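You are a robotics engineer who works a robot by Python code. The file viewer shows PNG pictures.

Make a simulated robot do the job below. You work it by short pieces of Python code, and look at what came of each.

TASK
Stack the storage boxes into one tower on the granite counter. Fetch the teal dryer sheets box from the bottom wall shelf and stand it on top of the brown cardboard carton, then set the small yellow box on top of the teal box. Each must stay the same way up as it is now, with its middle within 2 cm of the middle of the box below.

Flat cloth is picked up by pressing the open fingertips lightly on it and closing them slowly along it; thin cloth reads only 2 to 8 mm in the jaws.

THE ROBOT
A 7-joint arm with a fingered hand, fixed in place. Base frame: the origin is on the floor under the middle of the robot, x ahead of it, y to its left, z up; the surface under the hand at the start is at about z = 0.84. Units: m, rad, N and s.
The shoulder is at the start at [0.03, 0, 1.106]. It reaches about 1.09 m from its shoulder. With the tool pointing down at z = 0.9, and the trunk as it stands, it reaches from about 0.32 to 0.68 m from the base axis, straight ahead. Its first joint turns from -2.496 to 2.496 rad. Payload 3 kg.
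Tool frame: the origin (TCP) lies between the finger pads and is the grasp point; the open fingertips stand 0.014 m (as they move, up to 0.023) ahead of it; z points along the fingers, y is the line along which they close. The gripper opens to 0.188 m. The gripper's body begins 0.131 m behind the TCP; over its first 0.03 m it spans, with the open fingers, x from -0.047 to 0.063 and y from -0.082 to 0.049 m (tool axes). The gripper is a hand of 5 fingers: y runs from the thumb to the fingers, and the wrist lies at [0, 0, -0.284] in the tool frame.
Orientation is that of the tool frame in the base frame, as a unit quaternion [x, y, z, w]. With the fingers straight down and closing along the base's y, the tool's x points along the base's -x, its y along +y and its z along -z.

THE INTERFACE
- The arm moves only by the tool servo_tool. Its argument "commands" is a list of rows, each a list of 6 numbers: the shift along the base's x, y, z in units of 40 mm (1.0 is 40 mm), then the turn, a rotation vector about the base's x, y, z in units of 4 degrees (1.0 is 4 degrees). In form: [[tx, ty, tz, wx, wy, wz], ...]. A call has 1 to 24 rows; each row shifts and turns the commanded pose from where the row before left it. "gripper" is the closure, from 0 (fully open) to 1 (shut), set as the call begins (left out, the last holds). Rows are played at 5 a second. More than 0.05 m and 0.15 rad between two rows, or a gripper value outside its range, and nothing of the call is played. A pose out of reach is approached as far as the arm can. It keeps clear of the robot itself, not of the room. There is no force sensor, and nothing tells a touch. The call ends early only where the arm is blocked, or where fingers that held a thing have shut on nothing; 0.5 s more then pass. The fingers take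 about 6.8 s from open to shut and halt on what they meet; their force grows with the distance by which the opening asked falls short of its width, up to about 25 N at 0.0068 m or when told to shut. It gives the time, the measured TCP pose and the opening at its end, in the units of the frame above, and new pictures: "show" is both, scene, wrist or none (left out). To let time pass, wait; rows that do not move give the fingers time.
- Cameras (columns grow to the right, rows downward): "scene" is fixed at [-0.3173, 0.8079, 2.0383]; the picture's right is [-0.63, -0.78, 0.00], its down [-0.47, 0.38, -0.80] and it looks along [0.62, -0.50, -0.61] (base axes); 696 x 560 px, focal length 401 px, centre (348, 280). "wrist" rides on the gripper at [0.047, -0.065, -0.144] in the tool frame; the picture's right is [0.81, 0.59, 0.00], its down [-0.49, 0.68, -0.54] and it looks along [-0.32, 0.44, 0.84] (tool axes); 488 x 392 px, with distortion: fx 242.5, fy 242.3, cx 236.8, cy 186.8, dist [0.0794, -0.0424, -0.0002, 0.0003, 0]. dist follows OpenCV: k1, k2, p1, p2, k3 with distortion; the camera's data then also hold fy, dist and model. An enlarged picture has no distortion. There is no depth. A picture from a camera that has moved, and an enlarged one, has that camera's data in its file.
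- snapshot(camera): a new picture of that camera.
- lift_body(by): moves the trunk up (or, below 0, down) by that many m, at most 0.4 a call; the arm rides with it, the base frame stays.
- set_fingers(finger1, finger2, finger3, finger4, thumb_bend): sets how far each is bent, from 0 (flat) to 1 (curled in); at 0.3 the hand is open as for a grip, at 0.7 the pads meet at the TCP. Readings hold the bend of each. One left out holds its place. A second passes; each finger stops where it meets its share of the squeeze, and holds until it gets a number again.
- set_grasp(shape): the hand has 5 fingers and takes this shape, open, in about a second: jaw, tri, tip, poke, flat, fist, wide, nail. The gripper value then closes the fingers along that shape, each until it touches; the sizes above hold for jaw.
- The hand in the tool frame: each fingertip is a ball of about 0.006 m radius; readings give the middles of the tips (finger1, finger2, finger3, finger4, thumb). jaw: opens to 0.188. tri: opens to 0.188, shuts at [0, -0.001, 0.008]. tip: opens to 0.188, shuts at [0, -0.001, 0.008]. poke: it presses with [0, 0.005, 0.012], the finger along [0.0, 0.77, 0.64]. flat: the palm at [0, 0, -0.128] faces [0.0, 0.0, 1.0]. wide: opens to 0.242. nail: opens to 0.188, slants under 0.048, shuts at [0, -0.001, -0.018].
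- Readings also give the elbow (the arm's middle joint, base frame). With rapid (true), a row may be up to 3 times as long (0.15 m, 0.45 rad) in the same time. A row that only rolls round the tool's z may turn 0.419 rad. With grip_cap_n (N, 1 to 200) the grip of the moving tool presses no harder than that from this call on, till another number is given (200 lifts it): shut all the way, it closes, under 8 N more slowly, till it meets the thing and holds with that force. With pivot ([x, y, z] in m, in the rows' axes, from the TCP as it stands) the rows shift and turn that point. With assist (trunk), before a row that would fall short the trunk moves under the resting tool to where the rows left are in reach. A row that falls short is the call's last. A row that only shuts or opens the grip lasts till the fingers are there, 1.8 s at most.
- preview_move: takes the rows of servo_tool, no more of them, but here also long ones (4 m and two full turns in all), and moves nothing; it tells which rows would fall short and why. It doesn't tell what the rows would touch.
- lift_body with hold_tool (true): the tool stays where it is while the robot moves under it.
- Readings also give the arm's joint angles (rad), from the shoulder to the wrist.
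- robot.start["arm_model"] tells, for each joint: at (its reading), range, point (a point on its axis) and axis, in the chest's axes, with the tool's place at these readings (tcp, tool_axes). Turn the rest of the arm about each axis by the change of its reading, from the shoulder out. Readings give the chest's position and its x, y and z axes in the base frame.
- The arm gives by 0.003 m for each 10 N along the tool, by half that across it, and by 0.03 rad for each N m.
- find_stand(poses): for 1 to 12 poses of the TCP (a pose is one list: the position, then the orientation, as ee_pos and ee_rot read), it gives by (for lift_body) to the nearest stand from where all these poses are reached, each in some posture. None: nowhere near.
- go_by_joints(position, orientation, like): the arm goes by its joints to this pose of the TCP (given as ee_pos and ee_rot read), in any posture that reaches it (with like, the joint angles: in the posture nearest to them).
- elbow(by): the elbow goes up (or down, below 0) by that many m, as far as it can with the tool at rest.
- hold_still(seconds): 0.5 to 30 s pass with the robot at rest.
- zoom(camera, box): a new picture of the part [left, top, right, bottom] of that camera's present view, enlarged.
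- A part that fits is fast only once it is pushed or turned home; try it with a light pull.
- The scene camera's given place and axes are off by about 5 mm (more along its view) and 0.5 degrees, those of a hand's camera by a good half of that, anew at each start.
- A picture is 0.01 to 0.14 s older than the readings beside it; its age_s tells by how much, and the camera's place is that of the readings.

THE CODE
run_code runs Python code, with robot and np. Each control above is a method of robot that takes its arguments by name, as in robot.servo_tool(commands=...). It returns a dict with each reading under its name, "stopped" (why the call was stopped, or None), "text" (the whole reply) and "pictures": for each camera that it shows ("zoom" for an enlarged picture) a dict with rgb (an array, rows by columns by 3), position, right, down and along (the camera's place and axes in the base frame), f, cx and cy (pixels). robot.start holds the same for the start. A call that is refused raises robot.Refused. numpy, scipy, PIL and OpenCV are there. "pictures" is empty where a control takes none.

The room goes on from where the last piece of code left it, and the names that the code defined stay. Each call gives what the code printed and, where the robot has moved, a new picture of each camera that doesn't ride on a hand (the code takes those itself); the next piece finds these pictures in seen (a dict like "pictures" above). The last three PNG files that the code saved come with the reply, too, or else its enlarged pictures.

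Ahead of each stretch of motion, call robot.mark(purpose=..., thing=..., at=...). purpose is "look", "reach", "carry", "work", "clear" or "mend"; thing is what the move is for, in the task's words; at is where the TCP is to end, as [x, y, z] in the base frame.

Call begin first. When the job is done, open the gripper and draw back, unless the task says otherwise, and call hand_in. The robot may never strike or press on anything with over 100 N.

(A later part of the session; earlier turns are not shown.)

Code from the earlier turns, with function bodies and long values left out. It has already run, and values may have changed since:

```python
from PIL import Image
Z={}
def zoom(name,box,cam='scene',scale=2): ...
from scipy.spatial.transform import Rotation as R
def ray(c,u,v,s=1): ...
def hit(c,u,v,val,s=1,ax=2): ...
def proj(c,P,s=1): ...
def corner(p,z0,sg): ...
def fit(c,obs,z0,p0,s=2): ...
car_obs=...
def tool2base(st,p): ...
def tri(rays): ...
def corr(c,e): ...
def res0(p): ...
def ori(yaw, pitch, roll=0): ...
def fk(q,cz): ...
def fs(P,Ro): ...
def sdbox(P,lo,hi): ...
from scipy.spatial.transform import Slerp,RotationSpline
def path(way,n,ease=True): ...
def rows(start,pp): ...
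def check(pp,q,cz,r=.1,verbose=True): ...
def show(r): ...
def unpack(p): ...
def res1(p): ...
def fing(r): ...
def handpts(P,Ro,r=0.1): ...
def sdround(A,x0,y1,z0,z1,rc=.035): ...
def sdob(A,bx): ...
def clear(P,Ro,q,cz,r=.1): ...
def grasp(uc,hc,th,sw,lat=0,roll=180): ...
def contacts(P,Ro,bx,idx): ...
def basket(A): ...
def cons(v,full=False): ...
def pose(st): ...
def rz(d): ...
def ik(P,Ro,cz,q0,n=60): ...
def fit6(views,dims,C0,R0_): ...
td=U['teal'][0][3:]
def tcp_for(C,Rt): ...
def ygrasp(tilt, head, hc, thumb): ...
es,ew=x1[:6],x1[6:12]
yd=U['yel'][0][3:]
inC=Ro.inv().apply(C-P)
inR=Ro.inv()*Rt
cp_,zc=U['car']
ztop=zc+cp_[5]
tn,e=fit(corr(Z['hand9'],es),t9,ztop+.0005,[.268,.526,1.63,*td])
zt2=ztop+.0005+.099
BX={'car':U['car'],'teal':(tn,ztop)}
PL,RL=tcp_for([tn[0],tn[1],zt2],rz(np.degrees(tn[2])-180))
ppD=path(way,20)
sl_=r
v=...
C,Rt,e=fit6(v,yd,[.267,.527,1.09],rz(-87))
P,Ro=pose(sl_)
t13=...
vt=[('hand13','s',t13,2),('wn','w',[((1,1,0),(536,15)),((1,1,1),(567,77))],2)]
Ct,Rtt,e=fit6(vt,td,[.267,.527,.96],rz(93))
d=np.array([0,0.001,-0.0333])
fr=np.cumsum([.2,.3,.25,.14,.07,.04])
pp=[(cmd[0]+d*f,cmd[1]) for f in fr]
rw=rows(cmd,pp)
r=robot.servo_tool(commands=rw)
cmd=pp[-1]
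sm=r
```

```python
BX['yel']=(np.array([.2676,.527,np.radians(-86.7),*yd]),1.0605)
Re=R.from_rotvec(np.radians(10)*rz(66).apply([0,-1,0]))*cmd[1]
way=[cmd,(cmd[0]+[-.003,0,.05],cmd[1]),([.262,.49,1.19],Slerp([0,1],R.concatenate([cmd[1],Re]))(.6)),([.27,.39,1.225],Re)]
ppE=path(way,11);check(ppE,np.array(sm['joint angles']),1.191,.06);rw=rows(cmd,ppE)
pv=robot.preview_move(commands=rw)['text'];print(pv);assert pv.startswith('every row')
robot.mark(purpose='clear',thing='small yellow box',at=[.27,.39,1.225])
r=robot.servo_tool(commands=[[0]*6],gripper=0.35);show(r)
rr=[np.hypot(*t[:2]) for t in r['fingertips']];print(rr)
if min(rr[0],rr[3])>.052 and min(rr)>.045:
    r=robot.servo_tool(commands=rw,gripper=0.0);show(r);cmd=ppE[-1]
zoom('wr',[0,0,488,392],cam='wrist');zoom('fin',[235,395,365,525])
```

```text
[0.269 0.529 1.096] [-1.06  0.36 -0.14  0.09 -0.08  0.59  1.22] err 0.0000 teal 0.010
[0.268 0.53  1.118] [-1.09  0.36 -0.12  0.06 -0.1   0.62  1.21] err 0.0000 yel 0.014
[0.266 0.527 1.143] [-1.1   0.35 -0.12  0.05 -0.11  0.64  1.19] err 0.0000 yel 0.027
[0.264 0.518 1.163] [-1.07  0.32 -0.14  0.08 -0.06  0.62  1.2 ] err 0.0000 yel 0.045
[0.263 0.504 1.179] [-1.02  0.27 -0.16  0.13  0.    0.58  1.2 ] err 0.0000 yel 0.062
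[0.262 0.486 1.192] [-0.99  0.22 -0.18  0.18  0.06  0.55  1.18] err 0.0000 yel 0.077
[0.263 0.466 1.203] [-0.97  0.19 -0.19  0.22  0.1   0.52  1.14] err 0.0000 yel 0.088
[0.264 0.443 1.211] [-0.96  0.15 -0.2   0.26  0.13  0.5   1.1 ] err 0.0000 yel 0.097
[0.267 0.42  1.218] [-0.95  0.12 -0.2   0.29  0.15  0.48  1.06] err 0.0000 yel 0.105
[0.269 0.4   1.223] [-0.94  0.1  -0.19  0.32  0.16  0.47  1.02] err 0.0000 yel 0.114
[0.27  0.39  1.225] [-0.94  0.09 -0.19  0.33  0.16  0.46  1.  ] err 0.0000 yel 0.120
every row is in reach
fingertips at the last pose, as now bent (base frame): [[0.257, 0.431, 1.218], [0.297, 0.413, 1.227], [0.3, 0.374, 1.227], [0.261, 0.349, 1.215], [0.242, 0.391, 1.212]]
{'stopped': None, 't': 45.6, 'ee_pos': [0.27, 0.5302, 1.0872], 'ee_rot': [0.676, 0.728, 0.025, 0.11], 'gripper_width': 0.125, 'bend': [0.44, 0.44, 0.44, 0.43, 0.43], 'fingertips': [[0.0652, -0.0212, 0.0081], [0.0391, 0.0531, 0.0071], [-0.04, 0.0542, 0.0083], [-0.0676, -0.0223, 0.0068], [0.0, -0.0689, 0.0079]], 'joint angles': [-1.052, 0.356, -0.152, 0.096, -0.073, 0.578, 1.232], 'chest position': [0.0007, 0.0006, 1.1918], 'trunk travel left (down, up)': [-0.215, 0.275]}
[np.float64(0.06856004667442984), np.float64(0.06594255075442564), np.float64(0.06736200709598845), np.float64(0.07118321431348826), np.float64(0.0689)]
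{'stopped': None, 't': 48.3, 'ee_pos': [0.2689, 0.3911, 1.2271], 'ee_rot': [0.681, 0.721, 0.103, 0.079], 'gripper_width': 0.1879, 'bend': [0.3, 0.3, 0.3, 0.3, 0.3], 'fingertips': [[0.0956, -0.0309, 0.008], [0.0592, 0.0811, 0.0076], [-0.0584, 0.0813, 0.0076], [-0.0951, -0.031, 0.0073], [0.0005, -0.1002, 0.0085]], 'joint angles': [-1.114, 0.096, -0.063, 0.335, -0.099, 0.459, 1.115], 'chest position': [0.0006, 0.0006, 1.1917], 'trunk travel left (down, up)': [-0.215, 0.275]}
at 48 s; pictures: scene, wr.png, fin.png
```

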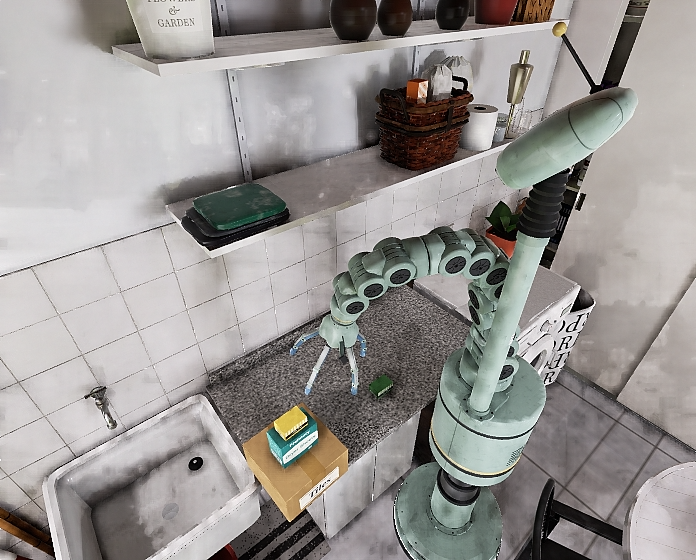

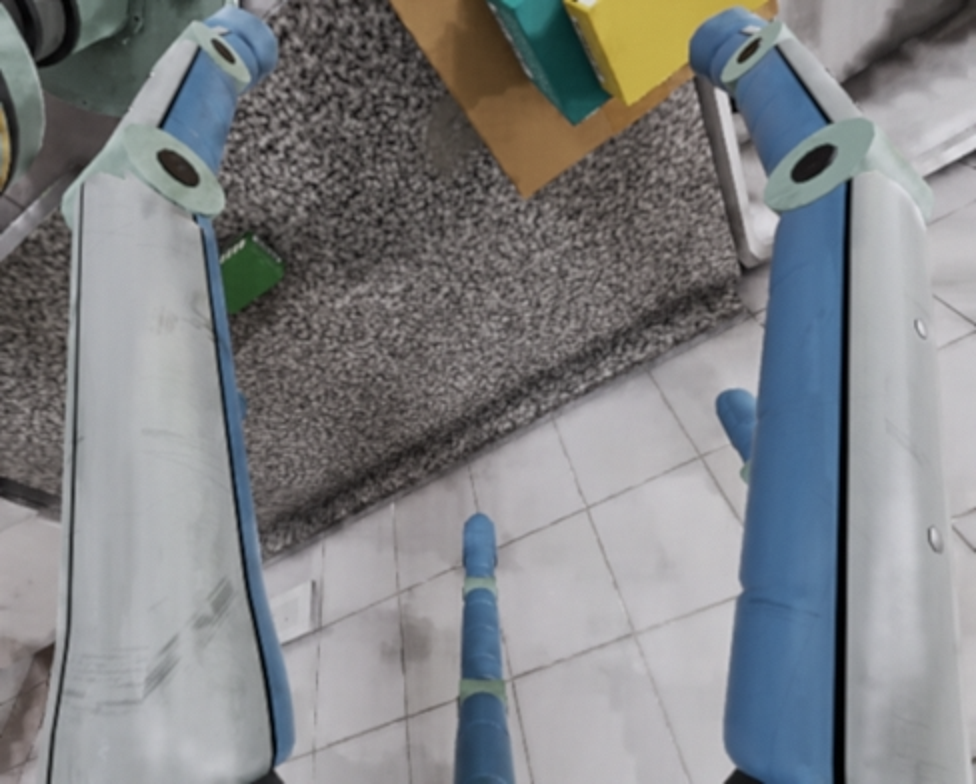

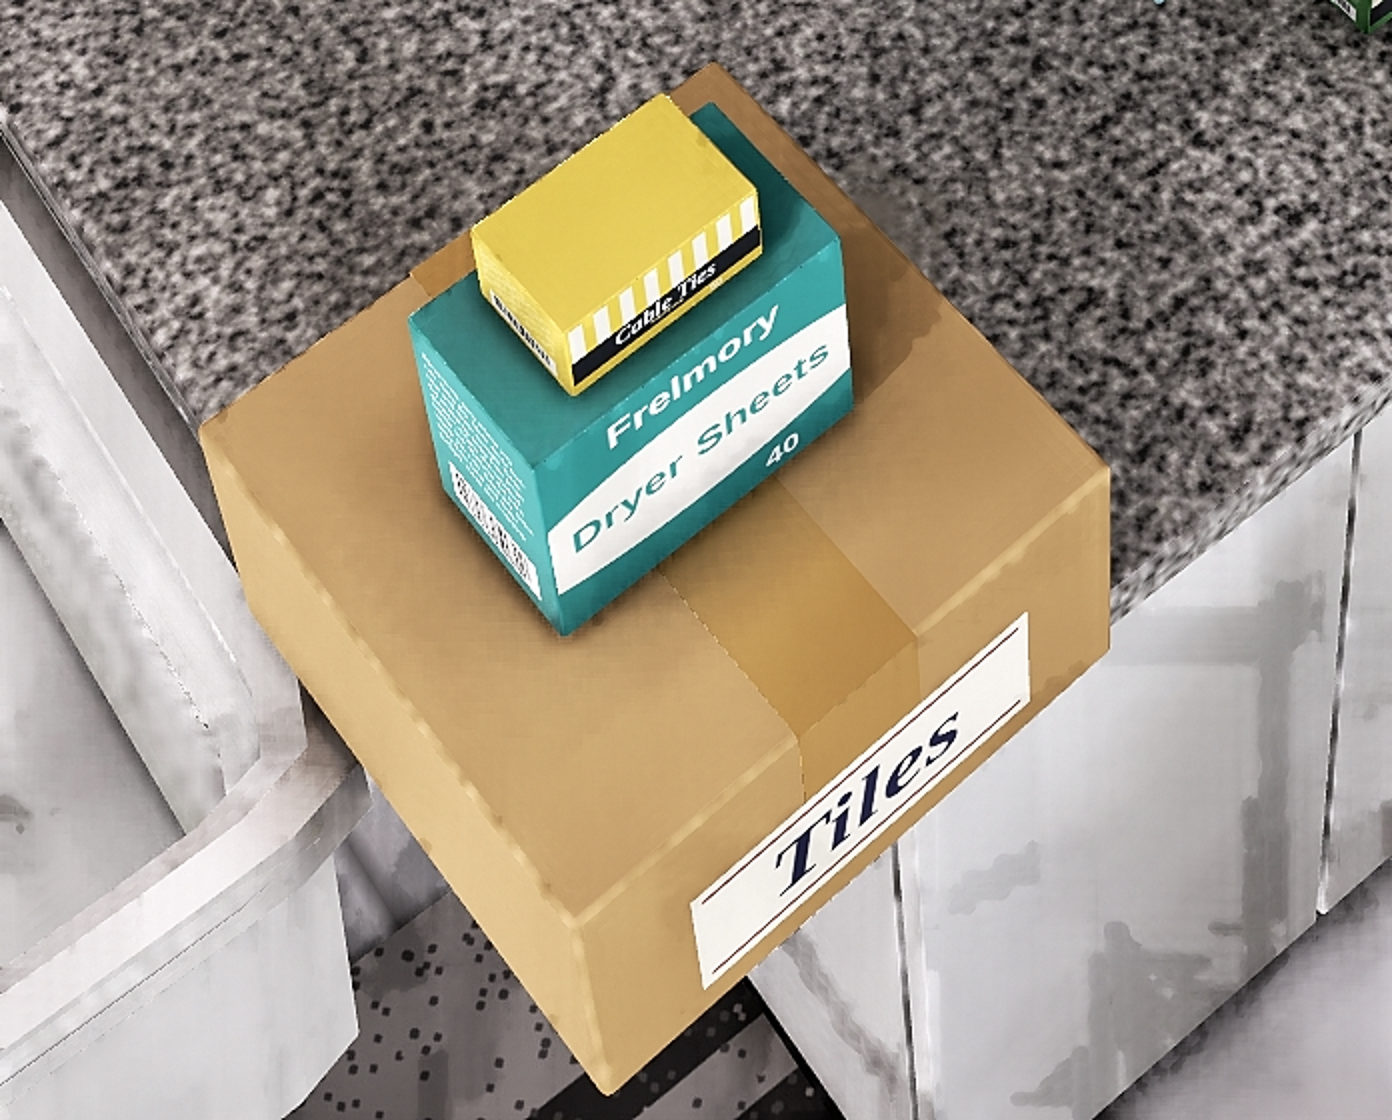

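```python
cf=corr(Z['fin'],es)
c_,e0=fit(cf,car_obs,zc,cp_)
t_,e1=fit(cf,[((1,1,1),(536,466)),((1,-1,1),(407,315)),((-1,1,1),(840,236)),((-1,-1,1),(708,102)),((1,1,0),(565,637)),((1,-1,0),(443,488)),((-1,1,0),(853,409))],zc+c_[5],tn)
y_,e2=fit(cf,[((1,1,1),(566,323)),((1,-1,1),(470,229)),((-1,1,1),(757,188)),((-1,-1,1),(663,93)),((1,1,0),(575,397)),((1,-1,0),(481,293)),((-1,1,0),(763,251))],zc+c_[5]+t_[5],[.268,.527,1.63,*yd])
print(c_,e0,t_,e1,y_,e2);print('offsets',np.linalg.norm(t_[:2]-c_[:2]),np.linalg.norm(y_[:2]-t_[:2]))
z=robot.zoom(camera='scene',box=[100,0,560,280])['pictures']['zoom']
Image.fromarray(np.hstack([Z['sh']['rgb'],z['rgb']])).save('cmp.png')
```

```text
[0.2675 0.5266 0.0573 0.2175 0.2177 0.1193] 0.857281650914274 [0.2677 0.5271 1.6269 0.1178 0.0692 0.1003] 2.1590380216796348 [0.2689 0.5268 1.6373 0.0734 0.0481 0.0356] 7.436974565617447
offsets 0.0005457389963706607 0.0012091534162554207
at 48 s; pictures: cmp.png
```

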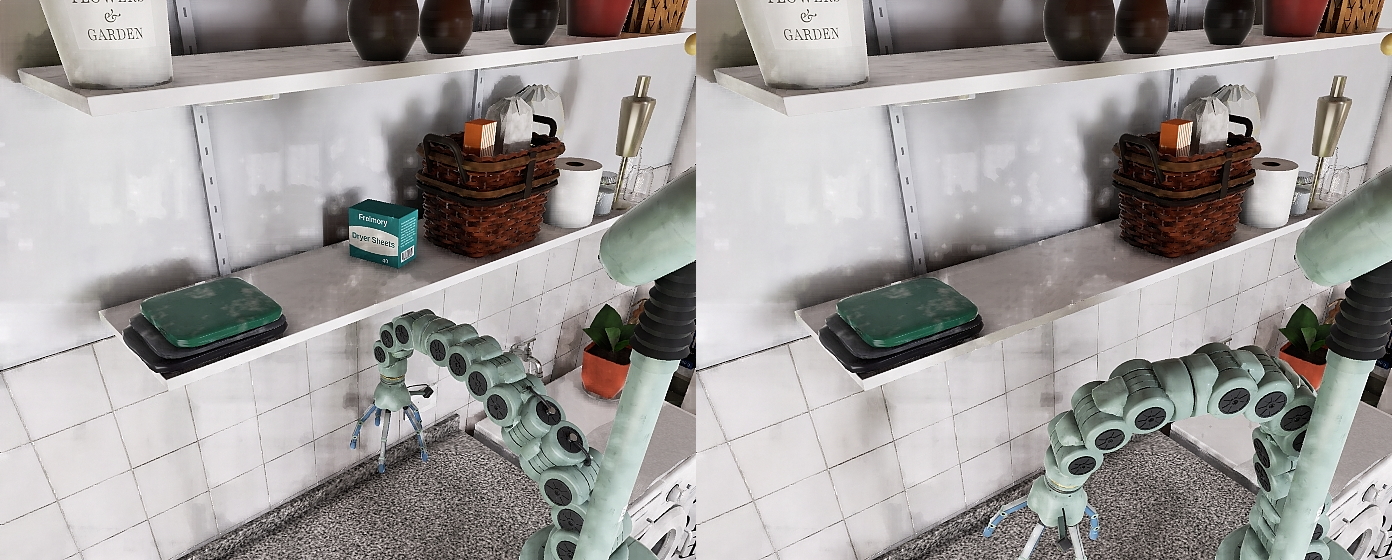

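Request:
hand_in()

```text
Handed in.
```

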